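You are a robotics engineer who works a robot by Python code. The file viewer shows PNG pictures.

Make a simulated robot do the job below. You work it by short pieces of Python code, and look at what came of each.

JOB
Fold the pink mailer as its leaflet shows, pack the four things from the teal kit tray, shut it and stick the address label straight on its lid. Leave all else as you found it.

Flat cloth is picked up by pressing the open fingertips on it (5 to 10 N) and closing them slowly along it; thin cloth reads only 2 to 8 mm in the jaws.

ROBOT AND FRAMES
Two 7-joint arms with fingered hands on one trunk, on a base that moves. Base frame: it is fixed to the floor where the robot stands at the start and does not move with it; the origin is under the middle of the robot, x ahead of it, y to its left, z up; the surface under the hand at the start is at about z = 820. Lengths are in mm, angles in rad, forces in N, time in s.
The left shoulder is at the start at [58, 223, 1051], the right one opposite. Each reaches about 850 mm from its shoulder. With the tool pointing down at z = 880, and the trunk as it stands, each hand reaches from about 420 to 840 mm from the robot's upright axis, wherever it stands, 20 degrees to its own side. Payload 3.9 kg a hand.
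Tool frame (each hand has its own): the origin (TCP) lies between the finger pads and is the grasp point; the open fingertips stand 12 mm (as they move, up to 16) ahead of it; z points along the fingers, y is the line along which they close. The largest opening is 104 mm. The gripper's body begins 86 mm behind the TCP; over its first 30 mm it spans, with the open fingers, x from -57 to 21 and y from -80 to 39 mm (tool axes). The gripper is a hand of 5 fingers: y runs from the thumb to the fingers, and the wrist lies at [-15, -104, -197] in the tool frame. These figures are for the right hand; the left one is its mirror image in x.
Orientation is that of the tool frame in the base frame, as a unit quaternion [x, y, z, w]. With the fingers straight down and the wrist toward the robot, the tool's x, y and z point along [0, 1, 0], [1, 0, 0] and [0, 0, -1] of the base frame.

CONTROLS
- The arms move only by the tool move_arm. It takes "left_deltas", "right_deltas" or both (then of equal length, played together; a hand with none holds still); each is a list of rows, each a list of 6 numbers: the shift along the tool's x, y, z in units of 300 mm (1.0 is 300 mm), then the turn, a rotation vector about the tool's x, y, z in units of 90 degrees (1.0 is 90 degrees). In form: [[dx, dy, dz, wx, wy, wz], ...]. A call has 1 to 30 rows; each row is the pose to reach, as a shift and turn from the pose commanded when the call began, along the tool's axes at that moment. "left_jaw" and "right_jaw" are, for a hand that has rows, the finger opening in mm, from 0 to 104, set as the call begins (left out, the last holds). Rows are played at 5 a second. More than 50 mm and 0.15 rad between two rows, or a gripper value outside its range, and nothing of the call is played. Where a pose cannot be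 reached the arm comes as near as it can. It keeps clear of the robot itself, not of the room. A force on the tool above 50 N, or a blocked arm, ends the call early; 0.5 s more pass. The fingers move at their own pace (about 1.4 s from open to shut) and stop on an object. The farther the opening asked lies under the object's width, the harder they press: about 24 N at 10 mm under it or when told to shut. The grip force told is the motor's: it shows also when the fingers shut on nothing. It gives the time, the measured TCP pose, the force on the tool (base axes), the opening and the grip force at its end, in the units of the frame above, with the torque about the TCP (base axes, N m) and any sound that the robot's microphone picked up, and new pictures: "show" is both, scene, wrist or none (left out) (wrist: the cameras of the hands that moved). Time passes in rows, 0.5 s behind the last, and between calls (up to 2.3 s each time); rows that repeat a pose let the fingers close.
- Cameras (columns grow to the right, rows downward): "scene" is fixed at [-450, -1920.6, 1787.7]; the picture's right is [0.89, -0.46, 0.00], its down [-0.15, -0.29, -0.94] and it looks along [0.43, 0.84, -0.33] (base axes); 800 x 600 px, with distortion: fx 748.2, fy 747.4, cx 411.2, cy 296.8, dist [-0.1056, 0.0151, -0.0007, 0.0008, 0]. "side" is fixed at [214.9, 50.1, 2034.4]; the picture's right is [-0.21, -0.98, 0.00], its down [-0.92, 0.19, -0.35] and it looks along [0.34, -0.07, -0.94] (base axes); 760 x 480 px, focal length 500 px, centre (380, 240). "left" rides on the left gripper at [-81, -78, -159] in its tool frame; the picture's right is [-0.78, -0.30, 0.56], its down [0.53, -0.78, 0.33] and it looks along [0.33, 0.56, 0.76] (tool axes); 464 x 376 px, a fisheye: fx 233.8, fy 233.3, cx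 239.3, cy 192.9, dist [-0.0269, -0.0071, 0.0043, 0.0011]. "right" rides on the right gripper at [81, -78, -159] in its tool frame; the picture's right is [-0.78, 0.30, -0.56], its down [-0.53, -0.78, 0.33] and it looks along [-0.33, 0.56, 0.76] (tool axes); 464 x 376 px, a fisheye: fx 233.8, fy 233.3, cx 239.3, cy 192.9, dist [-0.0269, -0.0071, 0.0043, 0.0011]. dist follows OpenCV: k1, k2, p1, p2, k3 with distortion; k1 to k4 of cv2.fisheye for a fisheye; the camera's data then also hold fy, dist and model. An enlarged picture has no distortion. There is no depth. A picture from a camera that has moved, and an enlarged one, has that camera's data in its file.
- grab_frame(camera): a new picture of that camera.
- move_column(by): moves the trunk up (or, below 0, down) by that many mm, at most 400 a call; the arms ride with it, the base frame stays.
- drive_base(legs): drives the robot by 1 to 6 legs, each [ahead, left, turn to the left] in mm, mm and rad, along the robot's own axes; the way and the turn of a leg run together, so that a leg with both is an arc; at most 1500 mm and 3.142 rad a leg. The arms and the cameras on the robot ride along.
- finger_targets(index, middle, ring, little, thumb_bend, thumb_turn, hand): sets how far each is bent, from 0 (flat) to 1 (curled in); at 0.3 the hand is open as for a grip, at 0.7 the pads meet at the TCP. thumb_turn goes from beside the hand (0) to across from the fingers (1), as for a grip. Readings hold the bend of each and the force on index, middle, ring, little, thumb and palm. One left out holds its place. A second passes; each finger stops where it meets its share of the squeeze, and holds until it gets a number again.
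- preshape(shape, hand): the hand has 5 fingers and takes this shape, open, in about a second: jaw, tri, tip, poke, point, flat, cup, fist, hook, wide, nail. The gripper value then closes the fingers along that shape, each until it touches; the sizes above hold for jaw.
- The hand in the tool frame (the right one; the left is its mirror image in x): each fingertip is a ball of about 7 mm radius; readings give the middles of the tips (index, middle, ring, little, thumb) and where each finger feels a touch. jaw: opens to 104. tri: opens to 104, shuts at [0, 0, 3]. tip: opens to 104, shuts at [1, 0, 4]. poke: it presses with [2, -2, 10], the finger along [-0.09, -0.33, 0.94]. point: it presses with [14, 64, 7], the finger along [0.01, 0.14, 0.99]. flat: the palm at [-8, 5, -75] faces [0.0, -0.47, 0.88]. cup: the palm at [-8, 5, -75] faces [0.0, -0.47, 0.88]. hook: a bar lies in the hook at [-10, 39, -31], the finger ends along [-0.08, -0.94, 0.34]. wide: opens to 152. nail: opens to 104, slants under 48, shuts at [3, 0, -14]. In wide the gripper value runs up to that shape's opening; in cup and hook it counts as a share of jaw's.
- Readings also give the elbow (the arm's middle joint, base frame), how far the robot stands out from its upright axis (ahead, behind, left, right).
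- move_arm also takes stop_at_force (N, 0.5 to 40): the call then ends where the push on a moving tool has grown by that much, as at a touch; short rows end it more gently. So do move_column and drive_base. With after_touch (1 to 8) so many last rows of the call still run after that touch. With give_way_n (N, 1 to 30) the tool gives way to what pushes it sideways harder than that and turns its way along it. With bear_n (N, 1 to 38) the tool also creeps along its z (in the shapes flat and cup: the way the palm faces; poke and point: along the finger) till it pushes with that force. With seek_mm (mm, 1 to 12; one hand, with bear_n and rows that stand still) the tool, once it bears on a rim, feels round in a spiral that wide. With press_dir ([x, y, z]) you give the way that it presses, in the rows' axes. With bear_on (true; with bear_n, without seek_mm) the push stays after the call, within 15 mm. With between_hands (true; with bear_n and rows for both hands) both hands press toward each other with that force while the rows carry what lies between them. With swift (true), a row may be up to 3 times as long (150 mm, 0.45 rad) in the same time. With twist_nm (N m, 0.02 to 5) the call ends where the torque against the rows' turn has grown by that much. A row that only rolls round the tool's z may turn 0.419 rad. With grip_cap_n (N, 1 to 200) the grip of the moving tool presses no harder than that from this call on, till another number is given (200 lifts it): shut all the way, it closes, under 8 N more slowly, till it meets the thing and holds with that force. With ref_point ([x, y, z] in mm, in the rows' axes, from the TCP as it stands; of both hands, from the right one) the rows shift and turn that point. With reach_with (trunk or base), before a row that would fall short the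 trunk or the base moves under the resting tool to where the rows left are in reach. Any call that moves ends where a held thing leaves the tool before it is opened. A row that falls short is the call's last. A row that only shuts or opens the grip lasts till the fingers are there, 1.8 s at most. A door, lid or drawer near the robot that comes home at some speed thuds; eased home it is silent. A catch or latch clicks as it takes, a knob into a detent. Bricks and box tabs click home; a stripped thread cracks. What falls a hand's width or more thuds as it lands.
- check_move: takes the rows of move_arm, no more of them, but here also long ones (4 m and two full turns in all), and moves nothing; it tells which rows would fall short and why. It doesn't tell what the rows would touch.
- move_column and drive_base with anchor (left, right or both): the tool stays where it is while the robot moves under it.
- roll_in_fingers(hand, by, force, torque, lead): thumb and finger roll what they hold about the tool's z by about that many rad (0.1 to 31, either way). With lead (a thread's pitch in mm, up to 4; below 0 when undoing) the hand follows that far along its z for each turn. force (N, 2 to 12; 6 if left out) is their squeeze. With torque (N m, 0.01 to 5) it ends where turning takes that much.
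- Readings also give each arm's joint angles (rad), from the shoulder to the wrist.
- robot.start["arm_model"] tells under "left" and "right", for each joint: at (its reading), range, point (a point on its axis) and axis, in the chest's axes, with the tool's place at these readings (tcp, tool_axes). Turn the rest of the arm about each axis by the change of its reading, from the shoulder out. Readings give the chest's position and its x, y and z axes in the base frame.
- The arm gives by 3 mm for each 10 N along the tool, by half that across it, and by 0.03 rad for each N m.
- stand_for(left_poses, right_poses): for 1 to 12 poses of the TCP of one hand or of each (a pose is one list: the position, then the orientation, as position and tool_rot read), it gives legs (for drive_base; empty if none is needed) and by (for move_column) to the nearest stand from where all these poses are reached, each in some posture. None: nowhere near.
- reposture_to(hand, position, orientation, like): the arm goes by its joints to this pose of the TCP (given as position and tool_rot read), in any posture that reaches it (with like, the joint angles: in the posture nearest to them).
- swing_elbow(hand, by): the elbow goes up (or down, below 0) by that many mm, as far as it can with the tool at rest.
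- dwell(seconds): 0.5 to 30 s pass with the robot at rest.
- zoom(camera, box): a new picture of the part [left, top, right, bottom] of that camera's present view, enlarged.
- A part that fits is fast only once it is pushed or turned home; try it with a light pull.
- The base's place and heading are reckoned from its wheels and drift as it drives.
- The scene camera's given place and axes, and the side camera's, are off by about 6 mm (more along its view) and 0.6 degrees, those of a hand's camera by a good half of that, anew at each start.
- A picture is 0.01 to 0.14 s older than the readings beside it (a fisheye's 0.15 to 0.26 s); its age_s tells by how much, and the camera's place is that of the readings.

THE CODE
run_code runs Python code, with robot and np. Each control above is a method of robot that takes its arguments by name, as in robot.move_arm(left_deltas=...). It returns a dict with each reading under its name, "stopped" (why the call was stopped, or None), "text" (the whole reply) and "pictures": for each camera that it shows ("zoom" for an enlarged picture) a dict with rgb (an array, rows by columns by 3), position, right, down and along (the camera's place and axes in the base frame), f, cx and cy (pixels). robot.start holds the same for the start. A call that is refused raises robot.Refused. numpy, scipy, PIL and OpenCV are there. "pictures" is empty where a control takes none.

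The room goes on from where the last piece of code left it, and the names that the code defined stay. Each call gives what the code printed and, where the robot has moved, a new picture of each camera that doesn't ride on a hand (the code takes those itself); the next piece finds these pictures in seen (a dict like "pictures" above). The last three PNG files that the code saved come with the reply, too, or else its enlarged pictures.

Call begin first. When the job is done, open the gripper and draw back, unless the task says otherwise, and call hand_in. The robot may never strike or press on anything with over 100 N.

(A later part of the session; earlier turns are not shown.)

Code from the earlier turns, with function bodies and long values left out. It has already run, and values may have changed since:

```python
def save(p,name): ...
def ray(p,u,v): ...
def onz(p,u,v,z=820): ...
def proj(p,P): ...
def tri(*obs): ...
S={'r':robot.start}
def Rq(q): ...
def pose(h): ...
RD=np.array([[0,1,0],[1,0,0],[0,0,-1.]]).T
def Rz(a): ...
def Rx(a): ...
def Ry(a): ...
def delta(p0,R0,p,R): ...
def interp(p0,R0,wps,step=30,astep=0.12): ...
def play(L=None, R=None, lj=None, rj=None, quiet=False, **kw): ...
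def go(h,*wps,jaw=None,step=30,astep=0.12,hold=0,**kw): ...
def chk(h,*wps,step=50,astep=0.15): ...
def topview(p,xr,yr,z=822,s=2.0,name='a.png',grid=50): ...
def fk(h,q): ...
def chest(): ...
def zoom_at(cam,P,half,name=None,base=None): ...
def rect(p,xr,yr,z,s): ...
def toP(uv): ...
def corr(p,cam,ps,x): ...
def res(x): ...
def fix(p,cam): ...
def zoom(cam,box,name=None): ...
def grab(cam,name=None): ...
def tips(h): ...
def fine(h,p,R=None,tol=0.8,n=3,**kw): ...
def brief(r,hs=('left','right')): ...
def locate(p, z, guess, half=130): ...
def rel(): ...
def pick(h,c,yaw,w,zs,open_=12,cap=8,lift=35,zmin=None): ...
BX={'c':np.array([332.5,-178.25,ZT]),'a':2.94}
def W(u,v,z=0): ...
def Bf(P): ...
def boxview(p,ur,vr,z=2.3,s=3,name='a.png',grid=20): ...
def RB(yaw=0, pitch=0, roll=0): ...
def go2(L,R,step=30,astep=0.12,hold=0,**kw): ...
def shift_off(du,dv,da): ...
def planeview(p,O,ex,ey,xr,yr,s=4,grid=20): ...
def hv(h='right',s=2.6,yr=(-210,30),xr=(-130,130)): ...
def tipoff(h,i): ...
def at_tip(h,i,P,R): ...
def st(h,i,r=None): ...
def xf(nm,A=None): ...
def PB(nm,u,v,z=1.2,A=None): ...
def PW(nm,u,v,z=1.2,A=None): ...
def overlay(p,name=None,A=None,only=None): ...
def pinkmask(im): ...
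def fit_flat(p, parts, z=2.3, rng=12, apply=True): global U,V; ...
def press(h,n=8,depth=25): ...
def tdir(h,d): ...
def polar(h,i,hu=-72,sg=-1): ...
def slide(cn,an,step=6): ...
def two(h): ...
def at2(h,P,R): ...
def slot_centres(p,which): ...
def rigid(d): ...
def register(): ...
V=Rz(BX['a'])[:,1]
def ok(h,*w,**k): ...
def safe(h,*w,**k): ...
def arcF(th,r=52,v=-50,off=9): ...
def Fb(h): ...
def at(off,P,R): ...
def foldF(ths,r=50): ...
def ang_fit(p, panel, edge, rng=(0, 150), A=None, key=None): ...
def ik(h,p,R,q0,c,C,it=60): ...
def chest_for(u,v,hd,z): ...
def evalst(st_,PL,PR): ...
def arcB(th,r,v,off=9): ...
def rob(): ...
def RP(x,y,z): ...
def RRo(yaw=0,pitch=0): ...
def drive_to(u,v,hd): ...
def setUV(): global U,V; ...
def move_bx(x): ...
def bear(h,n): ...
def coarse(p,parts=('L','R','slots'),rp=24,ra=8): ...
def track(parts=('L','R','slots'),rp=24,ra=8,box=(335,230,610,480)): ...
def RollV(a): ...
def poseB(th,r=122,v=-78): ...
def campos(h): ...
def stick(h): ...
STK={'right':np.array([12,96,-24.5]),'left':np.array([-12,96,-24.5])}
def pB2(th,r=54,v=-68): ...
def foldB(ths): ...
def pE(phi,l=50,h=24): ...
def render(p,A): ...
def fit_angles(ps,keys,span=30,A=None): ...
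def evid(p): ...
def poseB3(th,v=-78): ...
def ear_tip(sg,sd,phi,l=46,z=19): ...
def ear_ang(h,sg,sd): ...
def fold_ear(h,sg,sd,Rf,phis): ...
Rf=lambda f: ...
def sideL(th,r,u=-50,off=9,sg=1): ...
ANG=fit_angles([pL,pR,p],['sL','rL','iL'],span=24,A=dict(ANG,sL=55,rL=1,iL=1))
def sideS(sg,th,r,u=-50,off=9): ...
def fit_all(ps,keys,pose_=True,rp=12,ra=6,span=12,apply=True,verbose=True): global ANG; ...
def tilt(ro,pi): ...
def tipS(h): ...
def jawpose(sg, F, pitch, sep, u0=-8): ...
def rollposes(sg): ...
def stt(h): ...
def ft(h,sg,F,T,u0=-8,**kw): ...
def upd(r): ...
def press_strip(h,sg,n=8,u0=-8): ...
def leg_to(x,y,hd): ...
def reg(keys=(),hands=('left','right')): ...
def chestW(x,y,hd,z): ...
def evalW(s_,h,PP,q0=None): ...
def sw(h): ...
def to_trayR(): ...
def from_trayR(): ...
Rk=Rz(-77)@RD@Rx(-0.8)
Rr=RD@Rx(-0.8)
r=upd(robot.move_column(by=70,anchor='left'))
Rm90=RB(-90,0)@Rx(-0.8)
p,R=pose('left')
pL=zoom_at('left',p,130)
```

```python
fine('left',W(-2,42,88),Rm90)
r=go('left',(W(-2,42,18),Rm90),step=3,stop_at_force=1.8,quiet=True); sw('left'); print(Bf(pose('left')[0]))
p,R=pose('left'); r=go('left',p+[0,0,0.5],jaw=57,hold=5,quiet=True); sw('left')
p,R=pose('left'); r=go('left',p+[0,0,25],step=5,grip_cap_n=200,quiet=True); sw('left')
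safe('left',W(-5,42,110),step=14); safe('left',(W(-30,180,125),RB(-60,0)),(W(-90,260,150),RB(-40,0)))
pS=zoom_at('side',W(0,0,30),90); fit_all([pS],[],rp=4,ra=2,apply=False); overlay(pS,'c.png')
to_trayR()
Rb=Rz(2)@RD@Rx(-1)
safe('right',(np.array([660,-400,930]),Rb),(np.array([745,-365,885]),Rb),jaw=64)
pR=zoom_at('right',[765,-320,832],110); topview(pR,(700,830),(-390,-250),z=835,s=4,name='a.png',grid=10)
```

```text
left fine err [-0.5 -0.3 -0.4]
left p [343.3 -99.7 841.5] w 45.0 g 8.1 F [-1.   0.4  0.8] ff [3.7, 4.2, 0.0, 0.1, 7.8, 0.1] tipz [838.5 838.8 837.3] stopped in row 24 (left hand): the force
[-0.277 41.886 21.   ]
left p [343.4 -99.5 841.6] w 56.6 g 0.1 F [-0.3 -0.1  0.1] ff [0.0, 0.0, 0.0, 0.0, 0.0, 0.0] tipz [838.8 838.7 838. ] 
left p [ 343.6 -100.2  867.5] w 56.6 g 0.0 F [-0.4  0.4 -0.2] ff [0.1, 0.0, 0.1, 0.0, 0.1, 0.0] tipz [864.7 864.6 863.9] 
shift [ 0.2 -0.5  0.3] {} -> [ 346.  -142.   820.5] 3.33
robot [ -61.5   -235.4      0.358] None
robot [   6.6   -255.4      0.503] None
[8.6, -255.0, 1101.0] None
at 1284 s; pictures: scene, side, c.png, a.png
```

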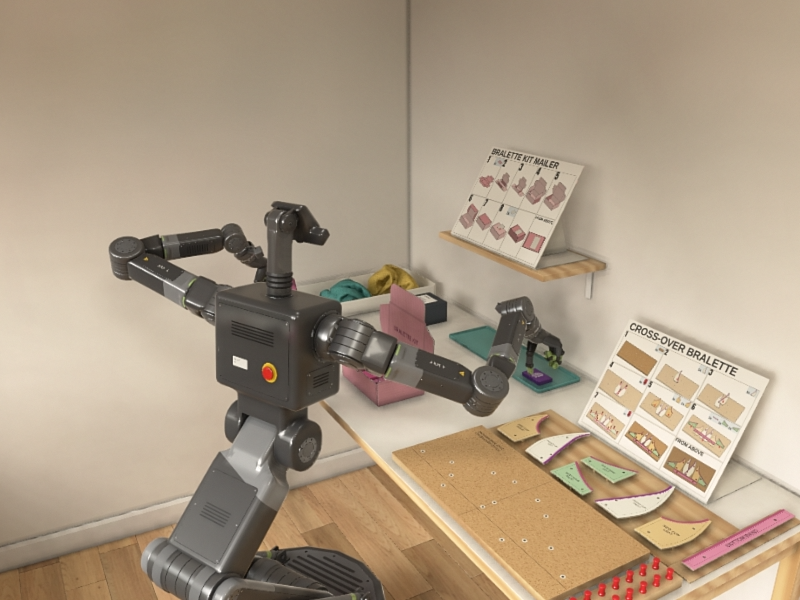

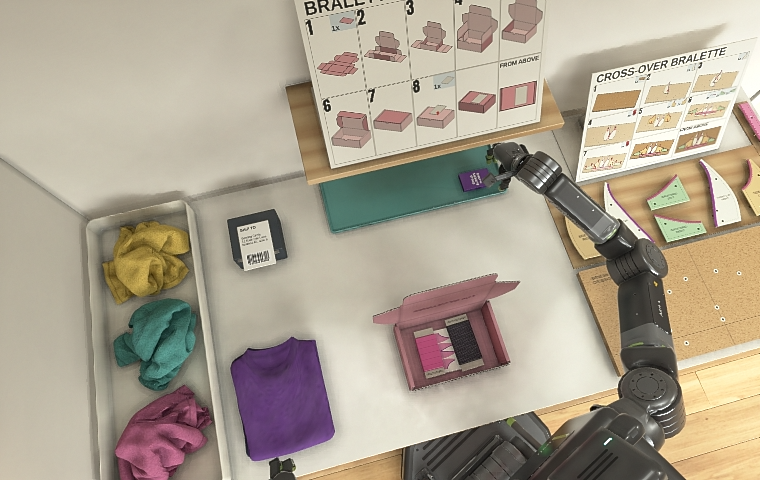

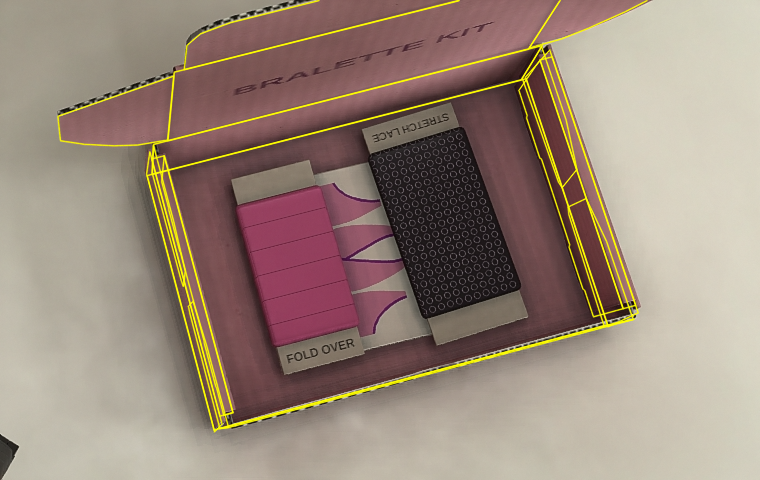

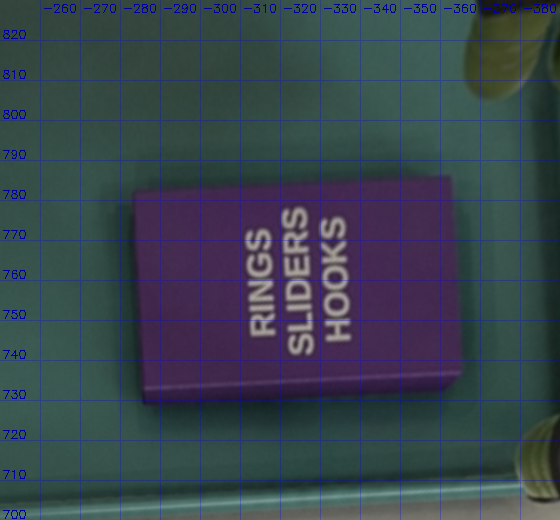

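```python
r=pick('right',(760.5,-324.3),2.7,49,824.5,open_=15,cap=8,lift=25); sw('right')
zoom_at('right',pose('right')[0],110,'b.png')
if S['r']['right_width']>40 and S['r']['right_finger forces'][4]>3:
    from_trayR()
    Rp=RB(0,0)@Rx(-0.8)
    safe('left',(W(-90,260,150),RB(-40,0)))
    safe('right',(W(-60,-290,105),Rp),(W(-40,-190,105),Rp),step=16,astep=0.08); sw('right')
    ps=reg(['B','lid'])
    safe('right',(W(-10,-20,100),Rp),(W(-3,7,95),Rp),step=12); sw('right')
    overlay(grab('right'),'a.png'); overlay(zoom_at('side',W(0,0,50),100),'c.png')
```

```text
right fine err [ 0.8  0.5 -0.4]
down [ 761.8 -325.9  836.8] True [833.341 832.868 833.59 ]
right p [ 761.8 -325.9  836.8] q [0.69  0.723 0.007 0.004] F [ 0.2 -0.   0.1] w 44.7 g 7.7 ff [3.8, 3.9, 0.1, 0.0, 7.7, 0.0]
[833.174 833.902 832.592]
right p [ 761.  -325.1  863.2] q [0.69  0.723 0.007 0.004] F [ 0.5 -0.1 -0.2] w 44.7 g 7.7 ff [3.8, 3.9, 0.0, 0.0, 7.7, 0.0]
right p [ 761.  -325.1  863.2] w 44.7 g 7.7 F [ 0.5 -0.1 -0.2] ff [3.8, 3.9, 0.0, 0.0, 7.7, 0.0] tipz [859.6 860.3 859. ] 
right p [ 530.2 -423.7  882.9] w 44.6 g 7.9 F [-0.2  0.4  0.1] ff [3.7, 3.8, 0.0, 0.0, 7.7, 0.0] tipz [879.4 880.1 880. ] 
None
robot [ -89.3   -225.4      0.385] None
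robot [-153.4   -159.       0.038] None
right p [ 239.2 -543.   884.2] w 44.4 g 8.3 F [0.3 0.7 0. ] ff [3.6, 3.9, 0.0, 0.1, 7.6, 0.0] tipz [880.7 880.8 881.2] 
right p [ 313.  -334.1  926.4] w 44.2 g 8.3 F [ 0.2 -0.4  0.6] ff [3.5, 3.9, 0.1, 0.1, 7.5, 0.0] tipz [922.6 922.9 923.6] 
shift [ 0.2 -0.6  0.1] {} -> [ 346.  -142.1  820.5] 3.17
shift [-2.9 -0.5 -0.4] {} -> [ 343.2 -142.7  820.5] 2.81
shift [0.1 0.  0. ] {'B': 86.4, 'lid': 0.8} -> [ 343.2 -142.7  820.5] 2.82
right p [ 340.7 -135.2  914.1] w 44.2 g 7.7 F [-0.3 -0.3 -0.4] ff [3.6, 3.9, 0.1, 0.0, 7.6, 0.0] tipz [910.3 910.6 911.3]
at 1315 s; pictures: scene, side, b.png, a.png, c.png
```

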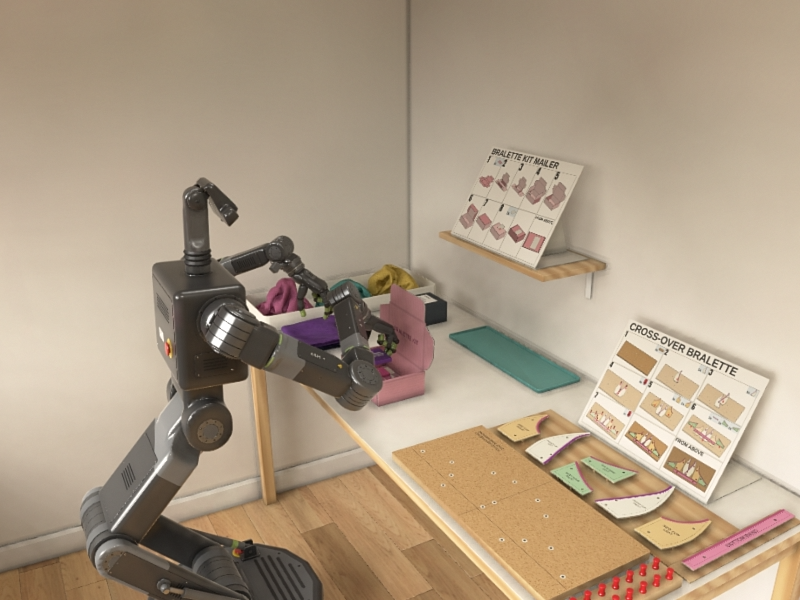

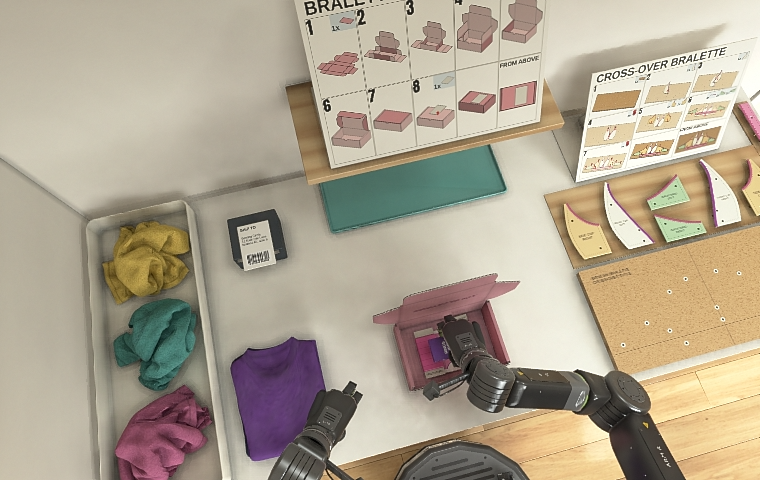

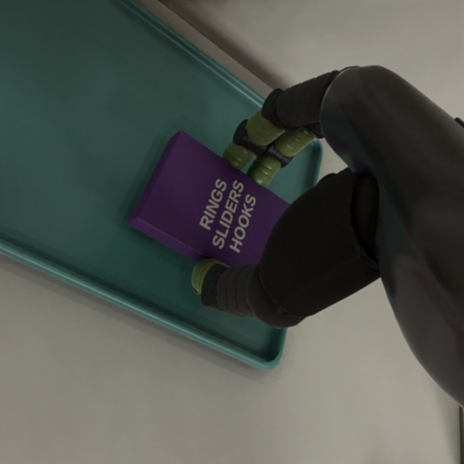

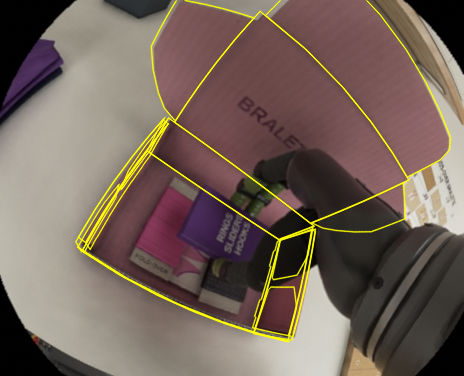

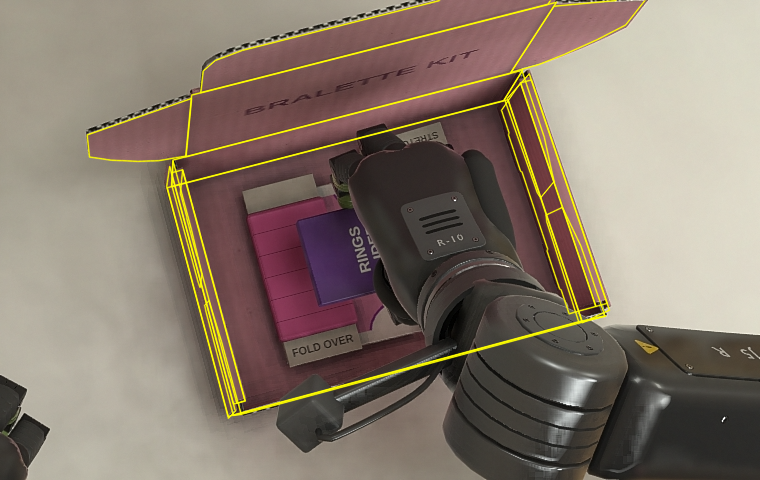

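```python
Rp=RB(0,0)@Rx(-0.8)
r=go('right',(W(0,6,27),Rp),step=3,stop_at_force=1.6,quiet=True); sw('right'); print(Bf(pose('right')[0]))
p,R=pose('right'); r=go('right',p+[0,0,0.5],jaw=58,hold=5,quiet=True); sw('right')
p,R=pose('right'); r=go('right',p+[0,0,25],step=5,grip_cap_n=200,quiet=True); sw('right')
safe('right',W(-5,6,110),step=14); safe('right',(W(-60,-180,125),RB(10,0)),(W(-90,-260,150),RB(40,0)))
pS=zoom_at('side',W(0,0,30),90); fit_all([pS],[],rp=4,ra=2,apply=False); save(pS,'c.png')
zoom('side',(300,0,570,170),'a.png')
zoom('scene',(440,140,600,270),'b.png')
```

```text
right p [ 343.3 -136.4  853. ] w 44.2 g 8.6 F [0.2 0.3 0. ] ff [3.7, 4.0, 0.0, 0.0, 7.8, 0.0] tipz [849.2 849.5 850.2] stopped in row 23 (right hand): the forc
[ 0.374  6.294 32.5  ]
right p [ 343.4 -136.5  852.9] w 57.6 g 0.0 F [-0.1  0.  -0.1] ff [0.0, 0.0, 0.0, 0.1, 0.0, 0.0] tipz [848.4 849.7 850. ] 
right p [ 341.8 -136.   876.4] w 57.6 g 0.1 F [-0.4  0.   0.2] ff [0.0, 0.0, 0.1, 0.0, 0.0, 0.1] tipz [871.9 873.2 873.5] 
shift [0.  0.3 0. ] {} -> [ 343.2 -142.4  820.5] 2.82
at 1328 s; pictures: scene, side, c.png, a.png, b.png
```

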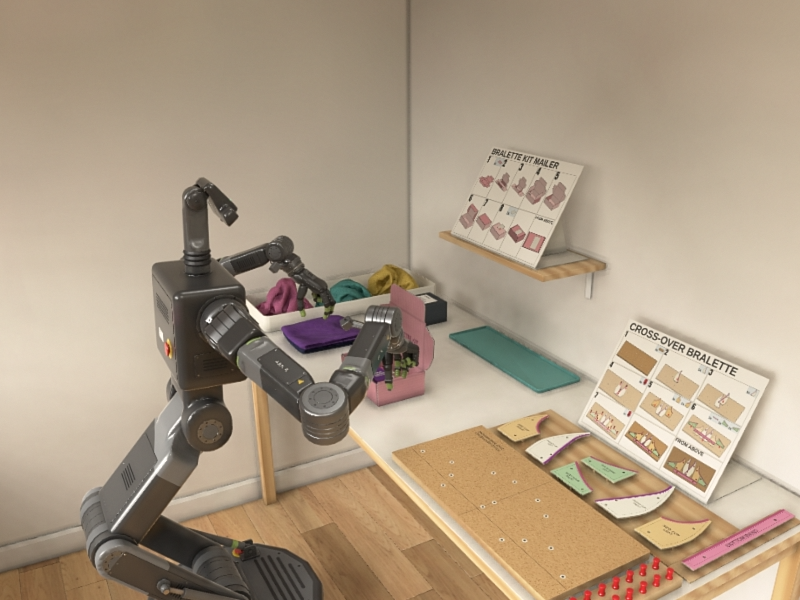

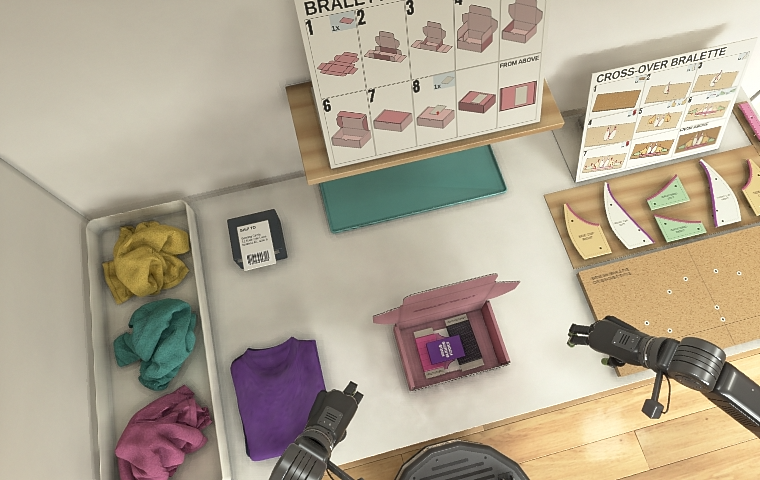

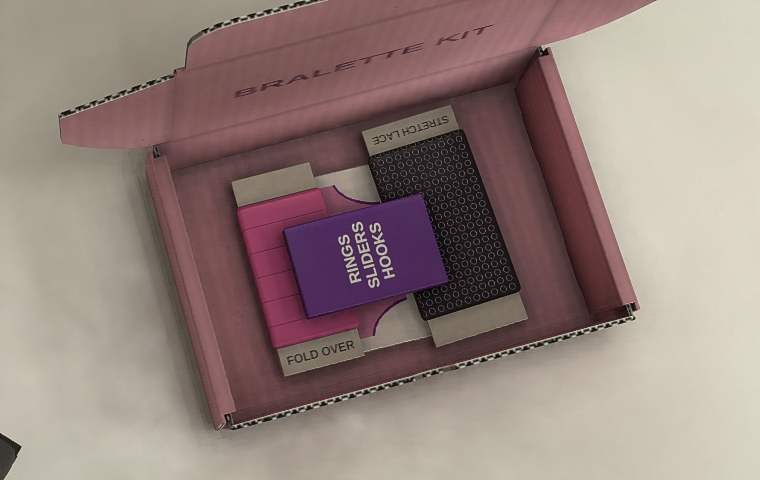

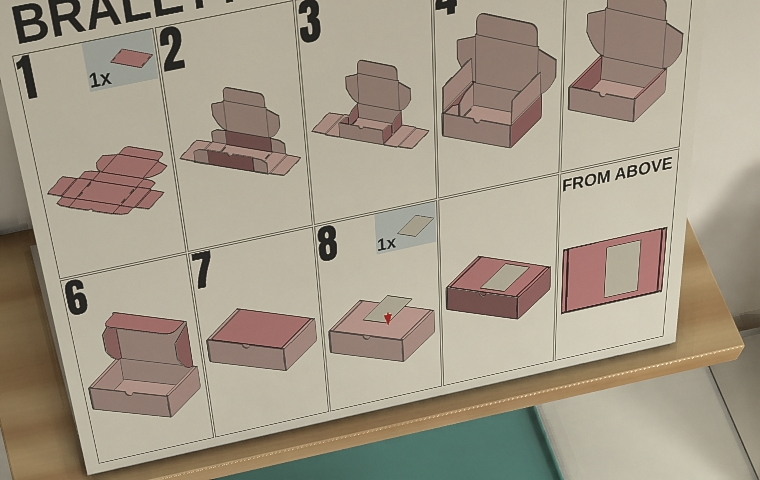

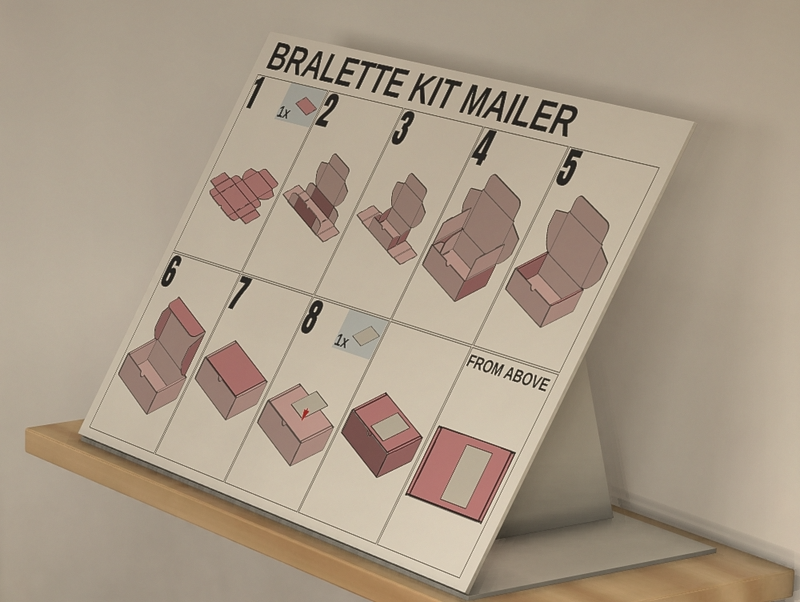

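```python
upd(robot.preshape(shape='jaw',hand='left')); stick('right')
def holdside(h,sg,n=18,u0=-22):
    Rr=RB(-90*sg,0)
    safe(h,(W(u0,sg*170,120),Rr),(W(u0,sg*112,100),Rr),jaw=26); fine(h,W(u0,sg*111,92),Rr)
    r=go(h,(W(u0,sg*111,30),Rr),step=6,stop_at_force=3,quiet=True); assert not r['stopped'],r['stopped']
    press(h,n)
holdside('left',1)
R90=RB(92,0)
safe('right',at(STK['right'],W(20,-230,135),RB(75,0)),at(STK['right'],W(96,-200,130),R90),at(STK['right'],W(94,-149,128),R90))
pS=zoom_at('side',W(30,-40,100),110); pR=grab('right'); pL=grab('left'); fit_all([pS,pL,pR],['B','lid','dR'],rp=2,ra=1,span=6)
overlay(pS,'a.png'); overlay(pR,'b.png'); overlay(pL,'c.png'); print(tipS('right'),PB('dR',198,-149,-8))
```

```text
[[12.2, 96.3, -24.4], [-9.8, -6.8, -57.0], [-24.7, -10.8, -61.5], [-41.0, -10.9, -66.1], [10.8, 35.8, -33.8]] [0.01, 1.0, 1.0, 1.0, 1.0, 0.93]
left fine err [ 0.2 -0.3 -2.1]
left p [317.1 -34.3 834. ] q [1.    0.021 0.005 0.008] F [-0.7 -0.1 15.3] w 26.1 g 0.0 ff [13.4, 3.8, 0.0, 0.0, 0.1, 0.0]
tips [[-27.1, 91.2, 9.8], [-9.8, 89.2, 9.6], [6.2, 88.2, 14.8], [21.3, 87.0, 25.8], [-20.7, 130.4, 10.7]]
shift [ 0.6 -0.2  0.4] {'B': 86.4, 'lid': 0.8, 'dR': 5.5} -> [ 343.8 -142.9  820.5] 3.19
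[  93.295 -147.395  127.386] [  83.846 -149.67   126.765]
at 1352 s; pictures: scene, side, a.png, b.png, c.png
```

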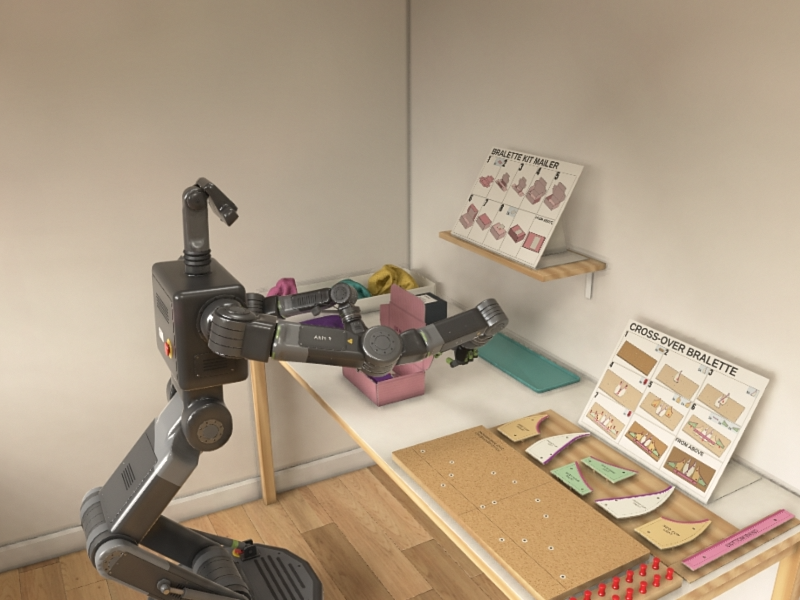

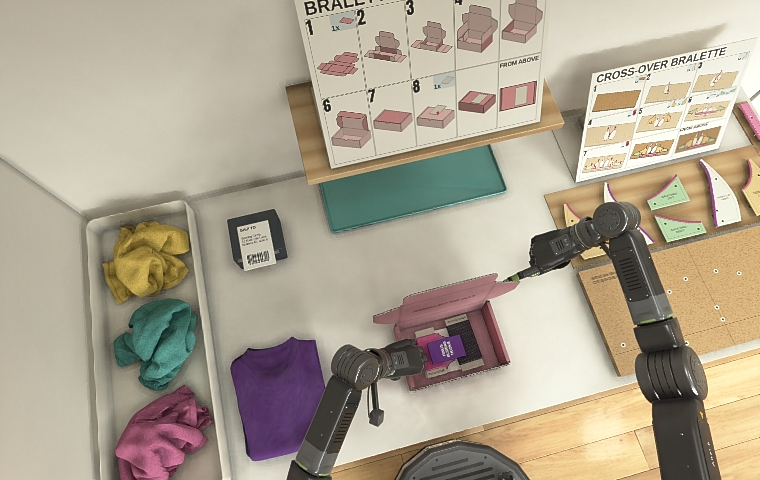

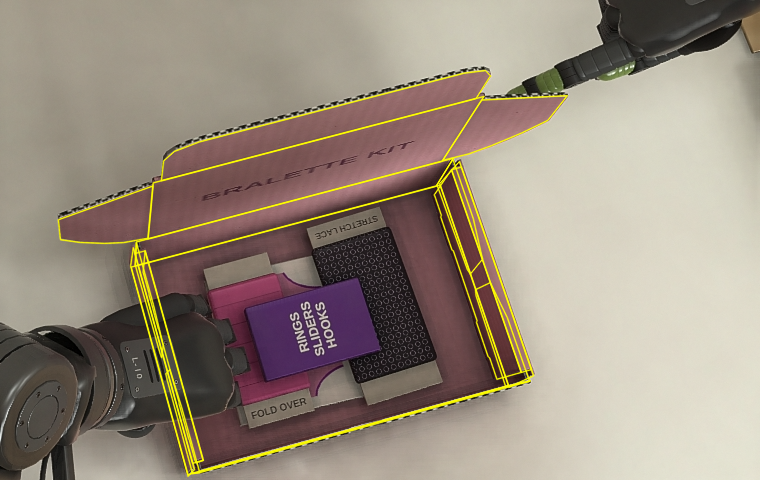

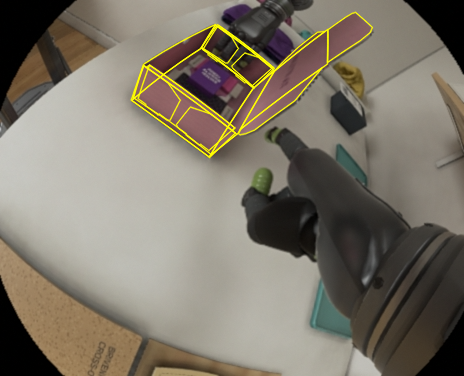

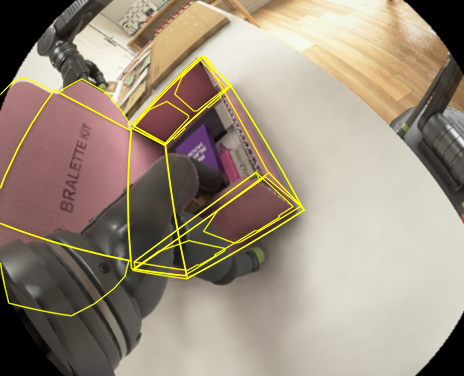

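```python
def flap_tip(sg,th,be,a=64,r=44):
    k='dL' if sg>0 else 'dR'; return PW(k,140+a,sg*(103+r),-8,dict(ANG,**{k:th,'lid':be,'B':Bn}))
def fit_lid(keys,cams=('side','left','right'),span=12,show=True):
    ps=[zoom_at('side',W(20,0,110),120) if c=='side' else (zoom_at('scene',W(20,0,110),110) if c=='scene' else grab(c)) for c in cams]
    fit_all(ps,keys,pose_=False,span=span)
    if show:
        for p,n in zip(ps,('a.png','b.png','c.png')): overlay(p,n)
    return ps
Bn=86.4
for th,be in ((12,8),(25,16),(40,20),(52,18)):
    r=safe('right',at(STK['right'],flap_tip(-1,th,be),R90),step=5); st('right',0)
ANG.update(dR=52,lid=18); ps=fit_lid(['lid','dR'],span=16)
```

```text
right tip [  71.9 -151.1  131.3] F [ 1.7  0.6 -0.6] ff [1.7, 0.0, 0.1, 0.0, 0.0, 0.1] 
right tip [  47.9 -147.7  125.3] F [ 1.4 -1.4 -1.2] ff [2.2, 0.1, 0.0, 0.1, 0.1, 0.1] 
right tip [  31.8 -139.4  132.9] F [ 1.6 -2.3  0.9] ff [2.5, 0.0, 0.0, 0.0, 0.0, 0.1] 
right tip [  32.1 -134.9  124.1] F [ 2.9 -0.9 -0.3] ff [2.0, 0.0, 0.0, 0.0, 0.1, 0.0] 
shift [0. 0. 0.] {'lid': 32.0, 'dR': 52.4} -> [ 343.8 -142.9  820.5] 3.19
at 1359 s; pictures: scene, side, a.png, b.png, c.png
```

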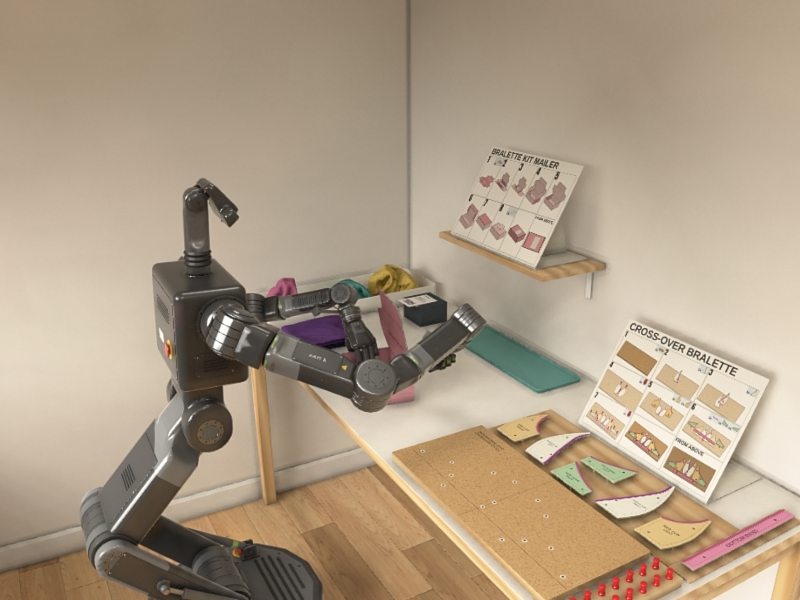

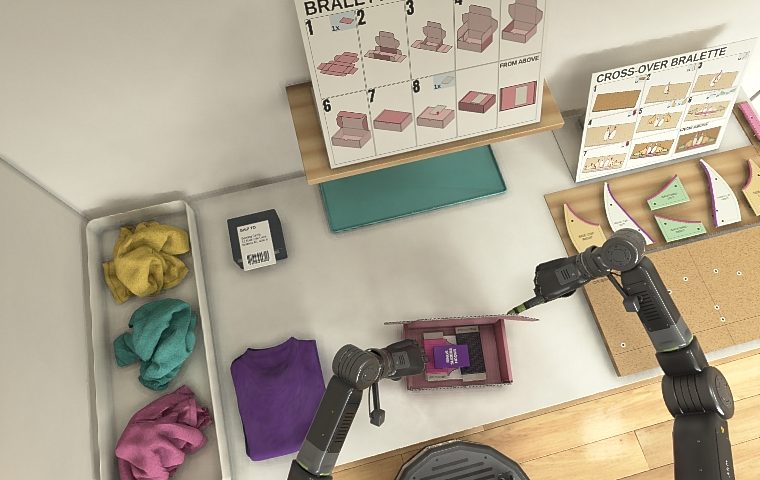

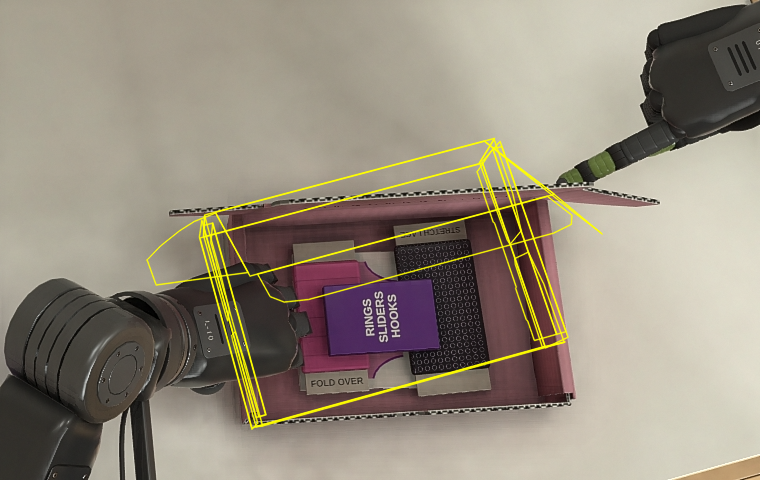

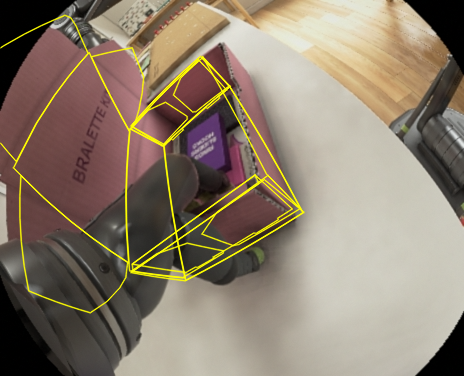

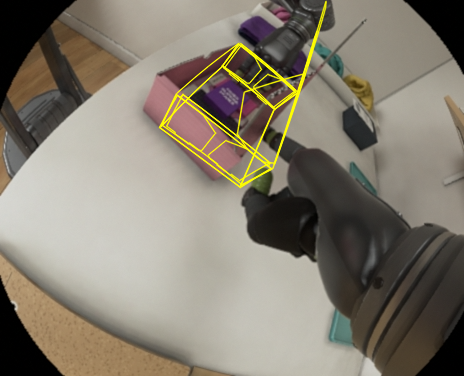

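```python
st('left',0)
P=tipS('right'); safe('right',at(STK['right'],W(P[0]+35,P[1]-20,P[2]),R90),step=6)
piv=W(-20,88,0); BX['c']=piv+Rz(-13)@(BX['c']-piv); BX['a']-=13; setUV(); ANG.update(lid=2,dR=5,B=88)
pS=zoom_at('side',W(0,0,70),130); pR=grab('right'); pL=grab('left'); fit_all([pS,pL,pR],['B','lid','dR'],rp=8,ra=4,span=6)
overlay(pS,'a.png'); overlay(pR,'b.png'); print(np.round(Bf(tips('left')),1),tipS('right'))
```

```text
left tip [-27.9  89.6  10.3] F [-2.8 -1.5 17.7] ff [17.0, 0.6, 0.1, 0.4, 0.0, 0.0] 
shift [ 3.6 -5.   2.2] {'B': 90.7, 'lid': 2.5, 'dR': 13.3} -> [ 326.3 -151.8  820.5] -7.65
[[-29.4  94.1  10.6]
 [-13.   97.3  11.3]
 [  4.   99.9  15.2]
 [ 19.2 100.1  27.5]
 [-30.3 135.   11.4]] [ 109.875 -131.494  124.603]
at 1361 s; pictures: scene, side, a.png, b.png
```

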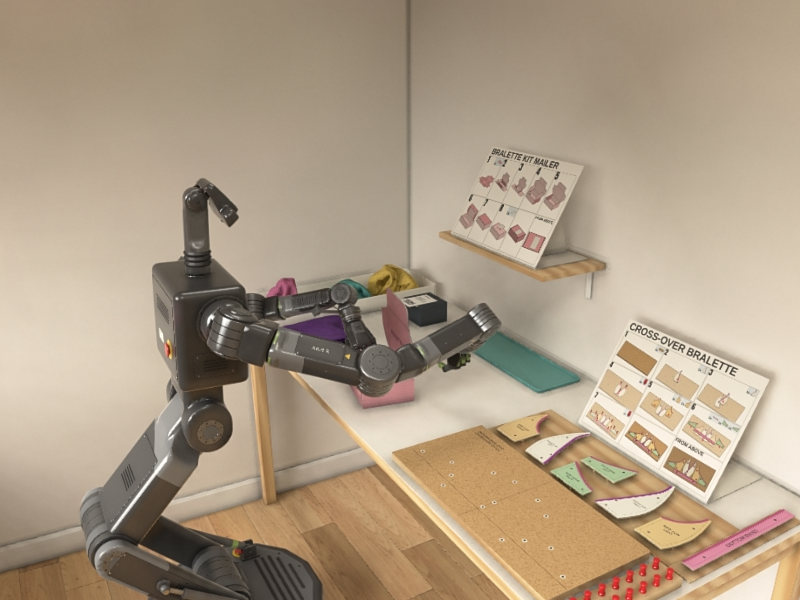

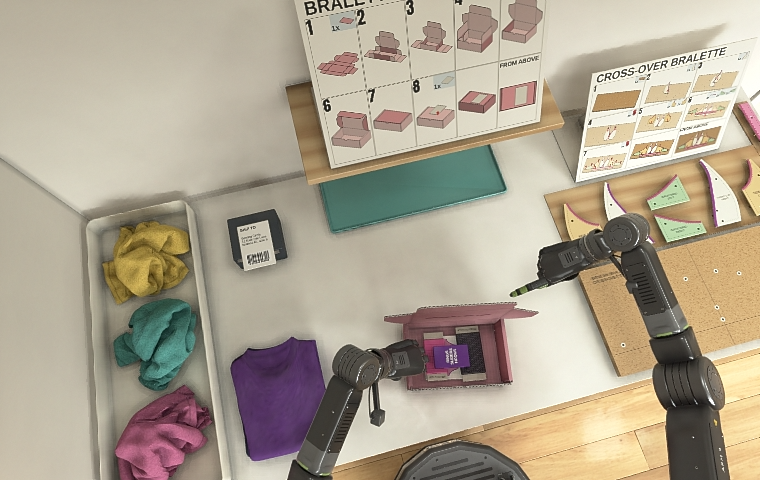

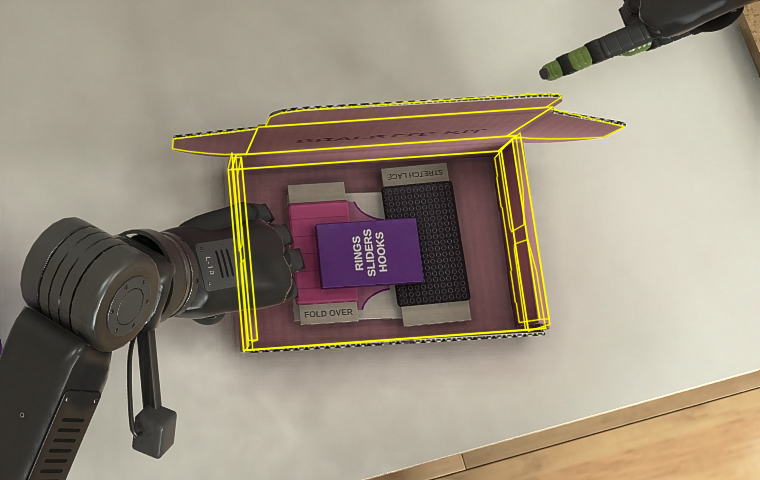

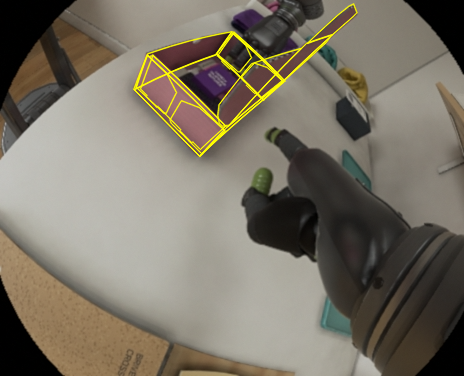

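```python
p,R=pose('left'); safe('left',p+[0,0,6]-V*2,step=3)
safe('left',(W(-16,107,20),RB(-90,0)),step=3,astep=0.05)
press('left',32)
ps=[zoom_at('side',W(0,0,70),130),grab('left'),grab('right')]; fit_all(ps,['B','lid','dR'],rp=3,ra=1.5,span=4)
R90=RB(92,0); Bn=91
def tip_to(h,P,R,**k):
    k.setdefault('step',5); r=safe(h,at(STK[h],P,R),**k); print(np.round(tipS(h),1),'F',np.round(Fb(h),1),'ff',S['r'][h+'_finger forces'][0],(r['stopped'] or '')[:30]); return r
tip_to('right',flap_tip(-1,5,0,r=48),R90,step=10)
for th,be in ((22,8),(34,14),(46,17)):
    tip_to('right',flap_tip(-1,th,be,r=47),R90)
ANG.update(dR=46,lid=17,B=91); ps=fit_lid(['lid','dR'],span=14)
```

```text
left p [324.4 -45.4 834.4] q [ 0.998 -0.065  0.002  0.01 ] F [-3.2  0.1 26.8] w 24.8 g 0.0 ff [24.0, 8.4, 0.0, 0.0, 0.1, 0.0]
tips [[-22.2, 86.7, 10.6], [-5.6, 86.0, 10.9], [11.9, 84.4, 14.2], [26.0, 82.1, 27.9], [-16.2, 126.1, 11.0]]
shift [0.  0.9 0. ] {'B': 90.7, 'lid': 2.3, 'dR': 14.1} -> [ 326.5 -151.   820.5] -7.65
[  76.3 -151.   131.4] F [-0.4  0.5  0.2] ff 0.0 
[  53.2 -151.7  131.9] F [ 2.7 -0.7 -0.1] ff 1.9 
[  36.7 -146.7  126.7] F [ 2.6 -1.4  0.5] ff 2.8 
[  21.8 -140.7  121.6] F [-0.8 -0.1 -0.1] ff 0.1 
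shift [0. 0. 0.] {'lid': 1.8, 'dR': 34.8} -> [ 326.5 -151.   820.5] -7.65
at 1374 s; pictures: scene, side, a.png, b.png, c.png
```

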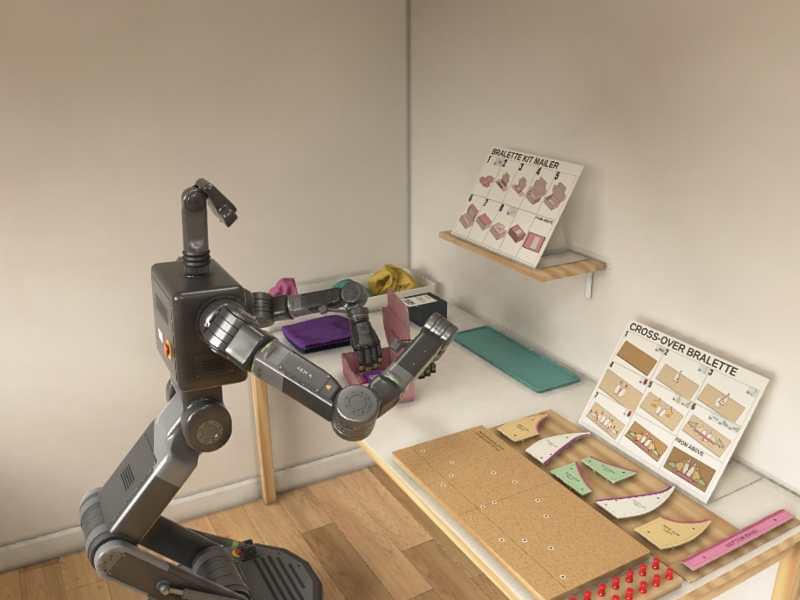

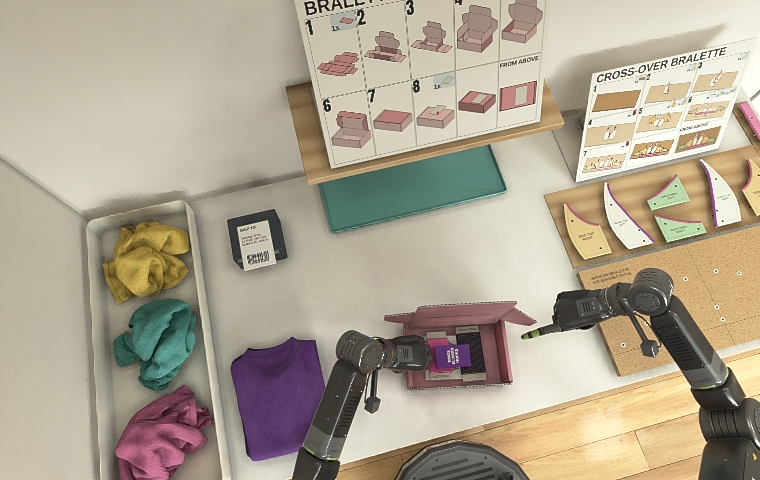

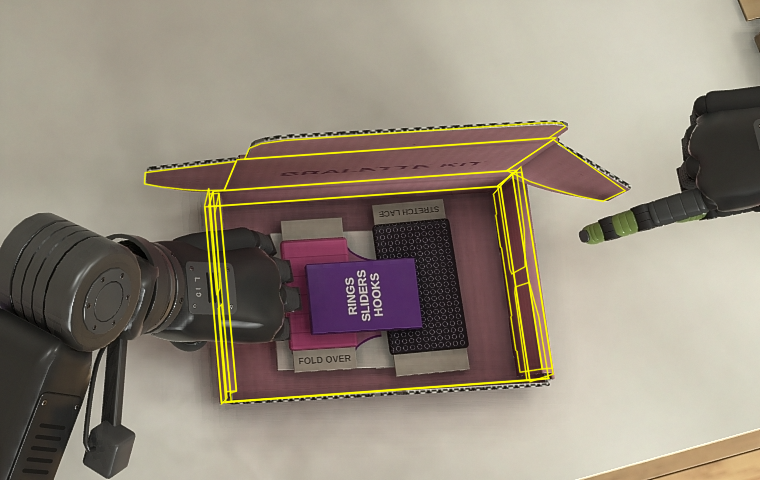

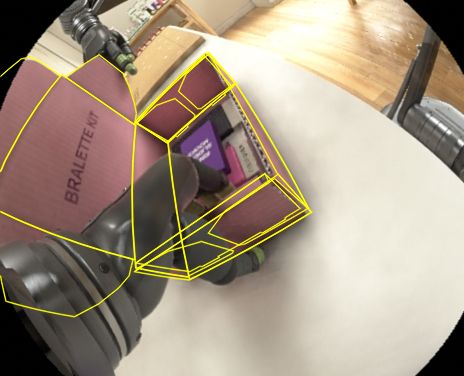

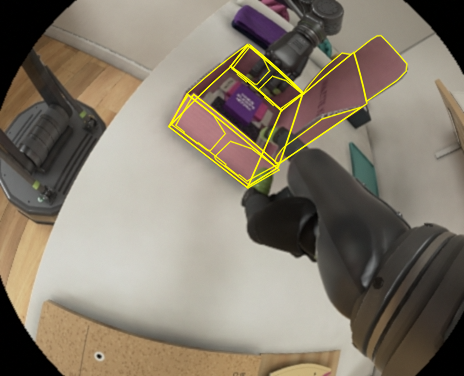

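```python
tip_to('right',W(22,-185,135),R90,step=15); tip_to('right',W(70,-180,140),R90,step=15)
tip_to('right',flap_tip(-1,25,2,a=72,r=40),R90,step=10)
for th,be in ((45,5),(60,8),(75,7)):
    tip_to('right',flap_tip(-1,th,be,a=72,r=38),R90)
ANG.update(dR=75,lid=7); ps=fit_lid(['lid','dR'],span=12)
```

```text
[  23.1 -185.4  133. ] F [0.4 0.9 0.9] ff 0.0 
[  69.3 -178.3  140.3] F [0.1 0.3 0.2] ff 0.0 
[  58.7 -144.7  141.4] F [-0.9  0.1 -0.2] ff 0.0 
[  45.  -138.   138.1] F [ 0.6 -1.1 -0.9] ff 1.7 
[  30.5 -132.2  136.7] F [ 0.7 -3.3 -0.5] ff 3.1 
[  25.8 -120.2  134.3] F [-0.3 -1.9  0.2] ff 1.8 
shift [0. 0. 0.] {'lid': 1.6, 'dR': 78.6} -> [ 326.5 -151.   820.5] -7.65
at 1386 s; pictures: scene, side, a.png, b.png, c.png
```

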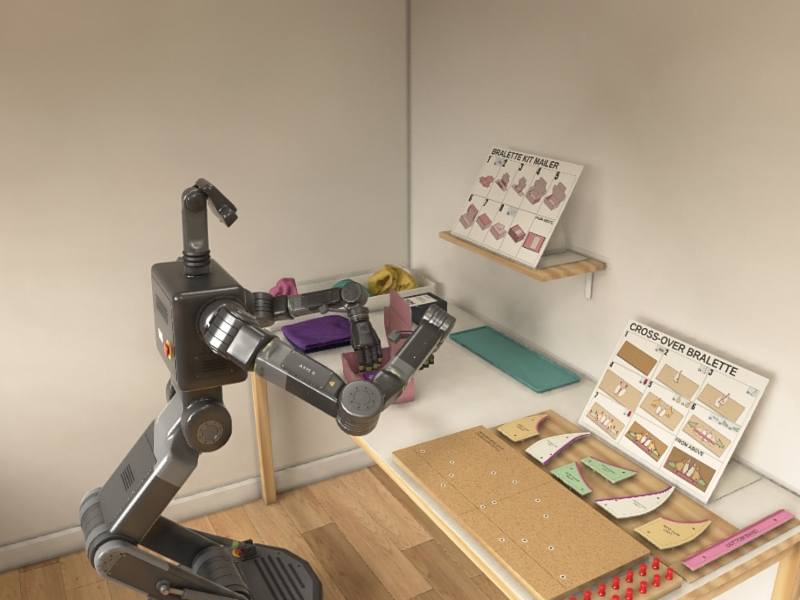

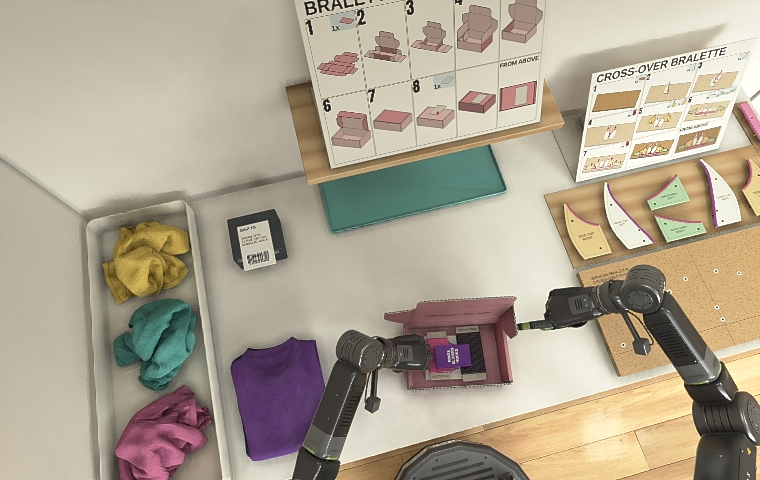

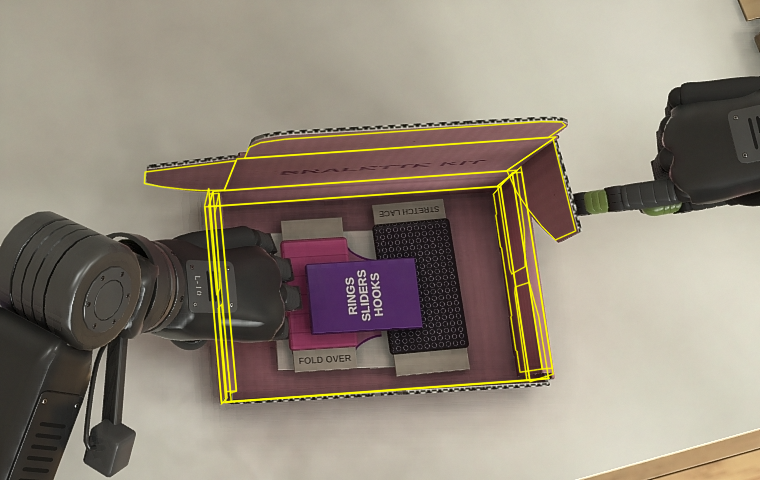

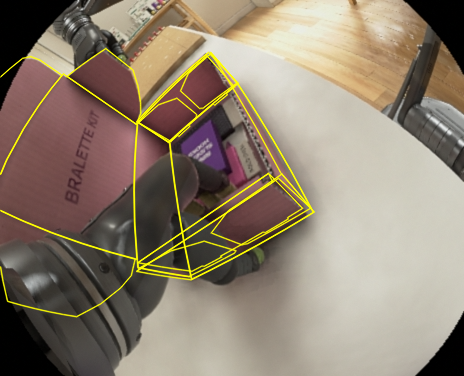

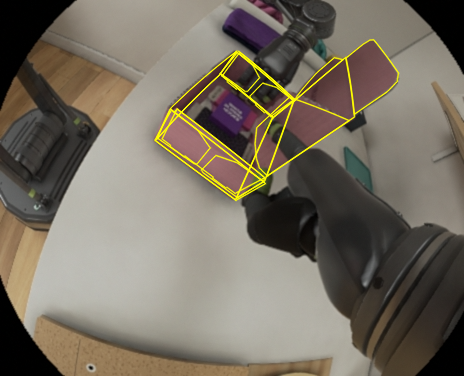

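```python
for th,be in ((90,0),(104,-2),(116,-4)):
    tip_to('right',flap_tip(-1,th,be,a=72,r=38),R90)
ANG.update(dR=116,lid=-3); ps=fit_lid(['lid','dR'],span=10,show=False); overlay(ps[0],'c.png')
tip_to('right',flap_tip(-1,95,0,a=72,r=38),R90); tip_to('right',flap_tip(-1,65,0,a=72,r=38),R90)
ANG.update(dR=84,lid=1); ps=fit_lid(['lid','dR'],span=10,show=False); overlay(ps[0],'a.png'); overlay(ps[2],'b.png')
```

```text
[  31.6 -111.9  142.4] F [ 0.4 -1.3  0.2] ff 1.7 
[  32.3 -103.5  140.8] F [ 0.4 -1.9  0. ] ff 1.7 
[ 37.4 -93.8 141.7] F [-1.1 -2.8 -0.3] ff 2.3 
shift [0. 0. 0.] {'lid': -4.6, 'dR': 120.2} -> [ 326.5 -151.   820.5] -7.65
[  31.2 -108.2  141. ] F [-0.6  0.1  0.8] ff 0.3 
[  39.6 -128.   142.9] F [-0.7 -1.1  0.7] ff 0.1 
shift [0. 0. 0.] {'lid': -3.0, 'dR': 83.9} -> [ 326.5 -151.   820.5] -7.65
at 1394 s; pictures: scene, side, c.png, a.png, b.png
```

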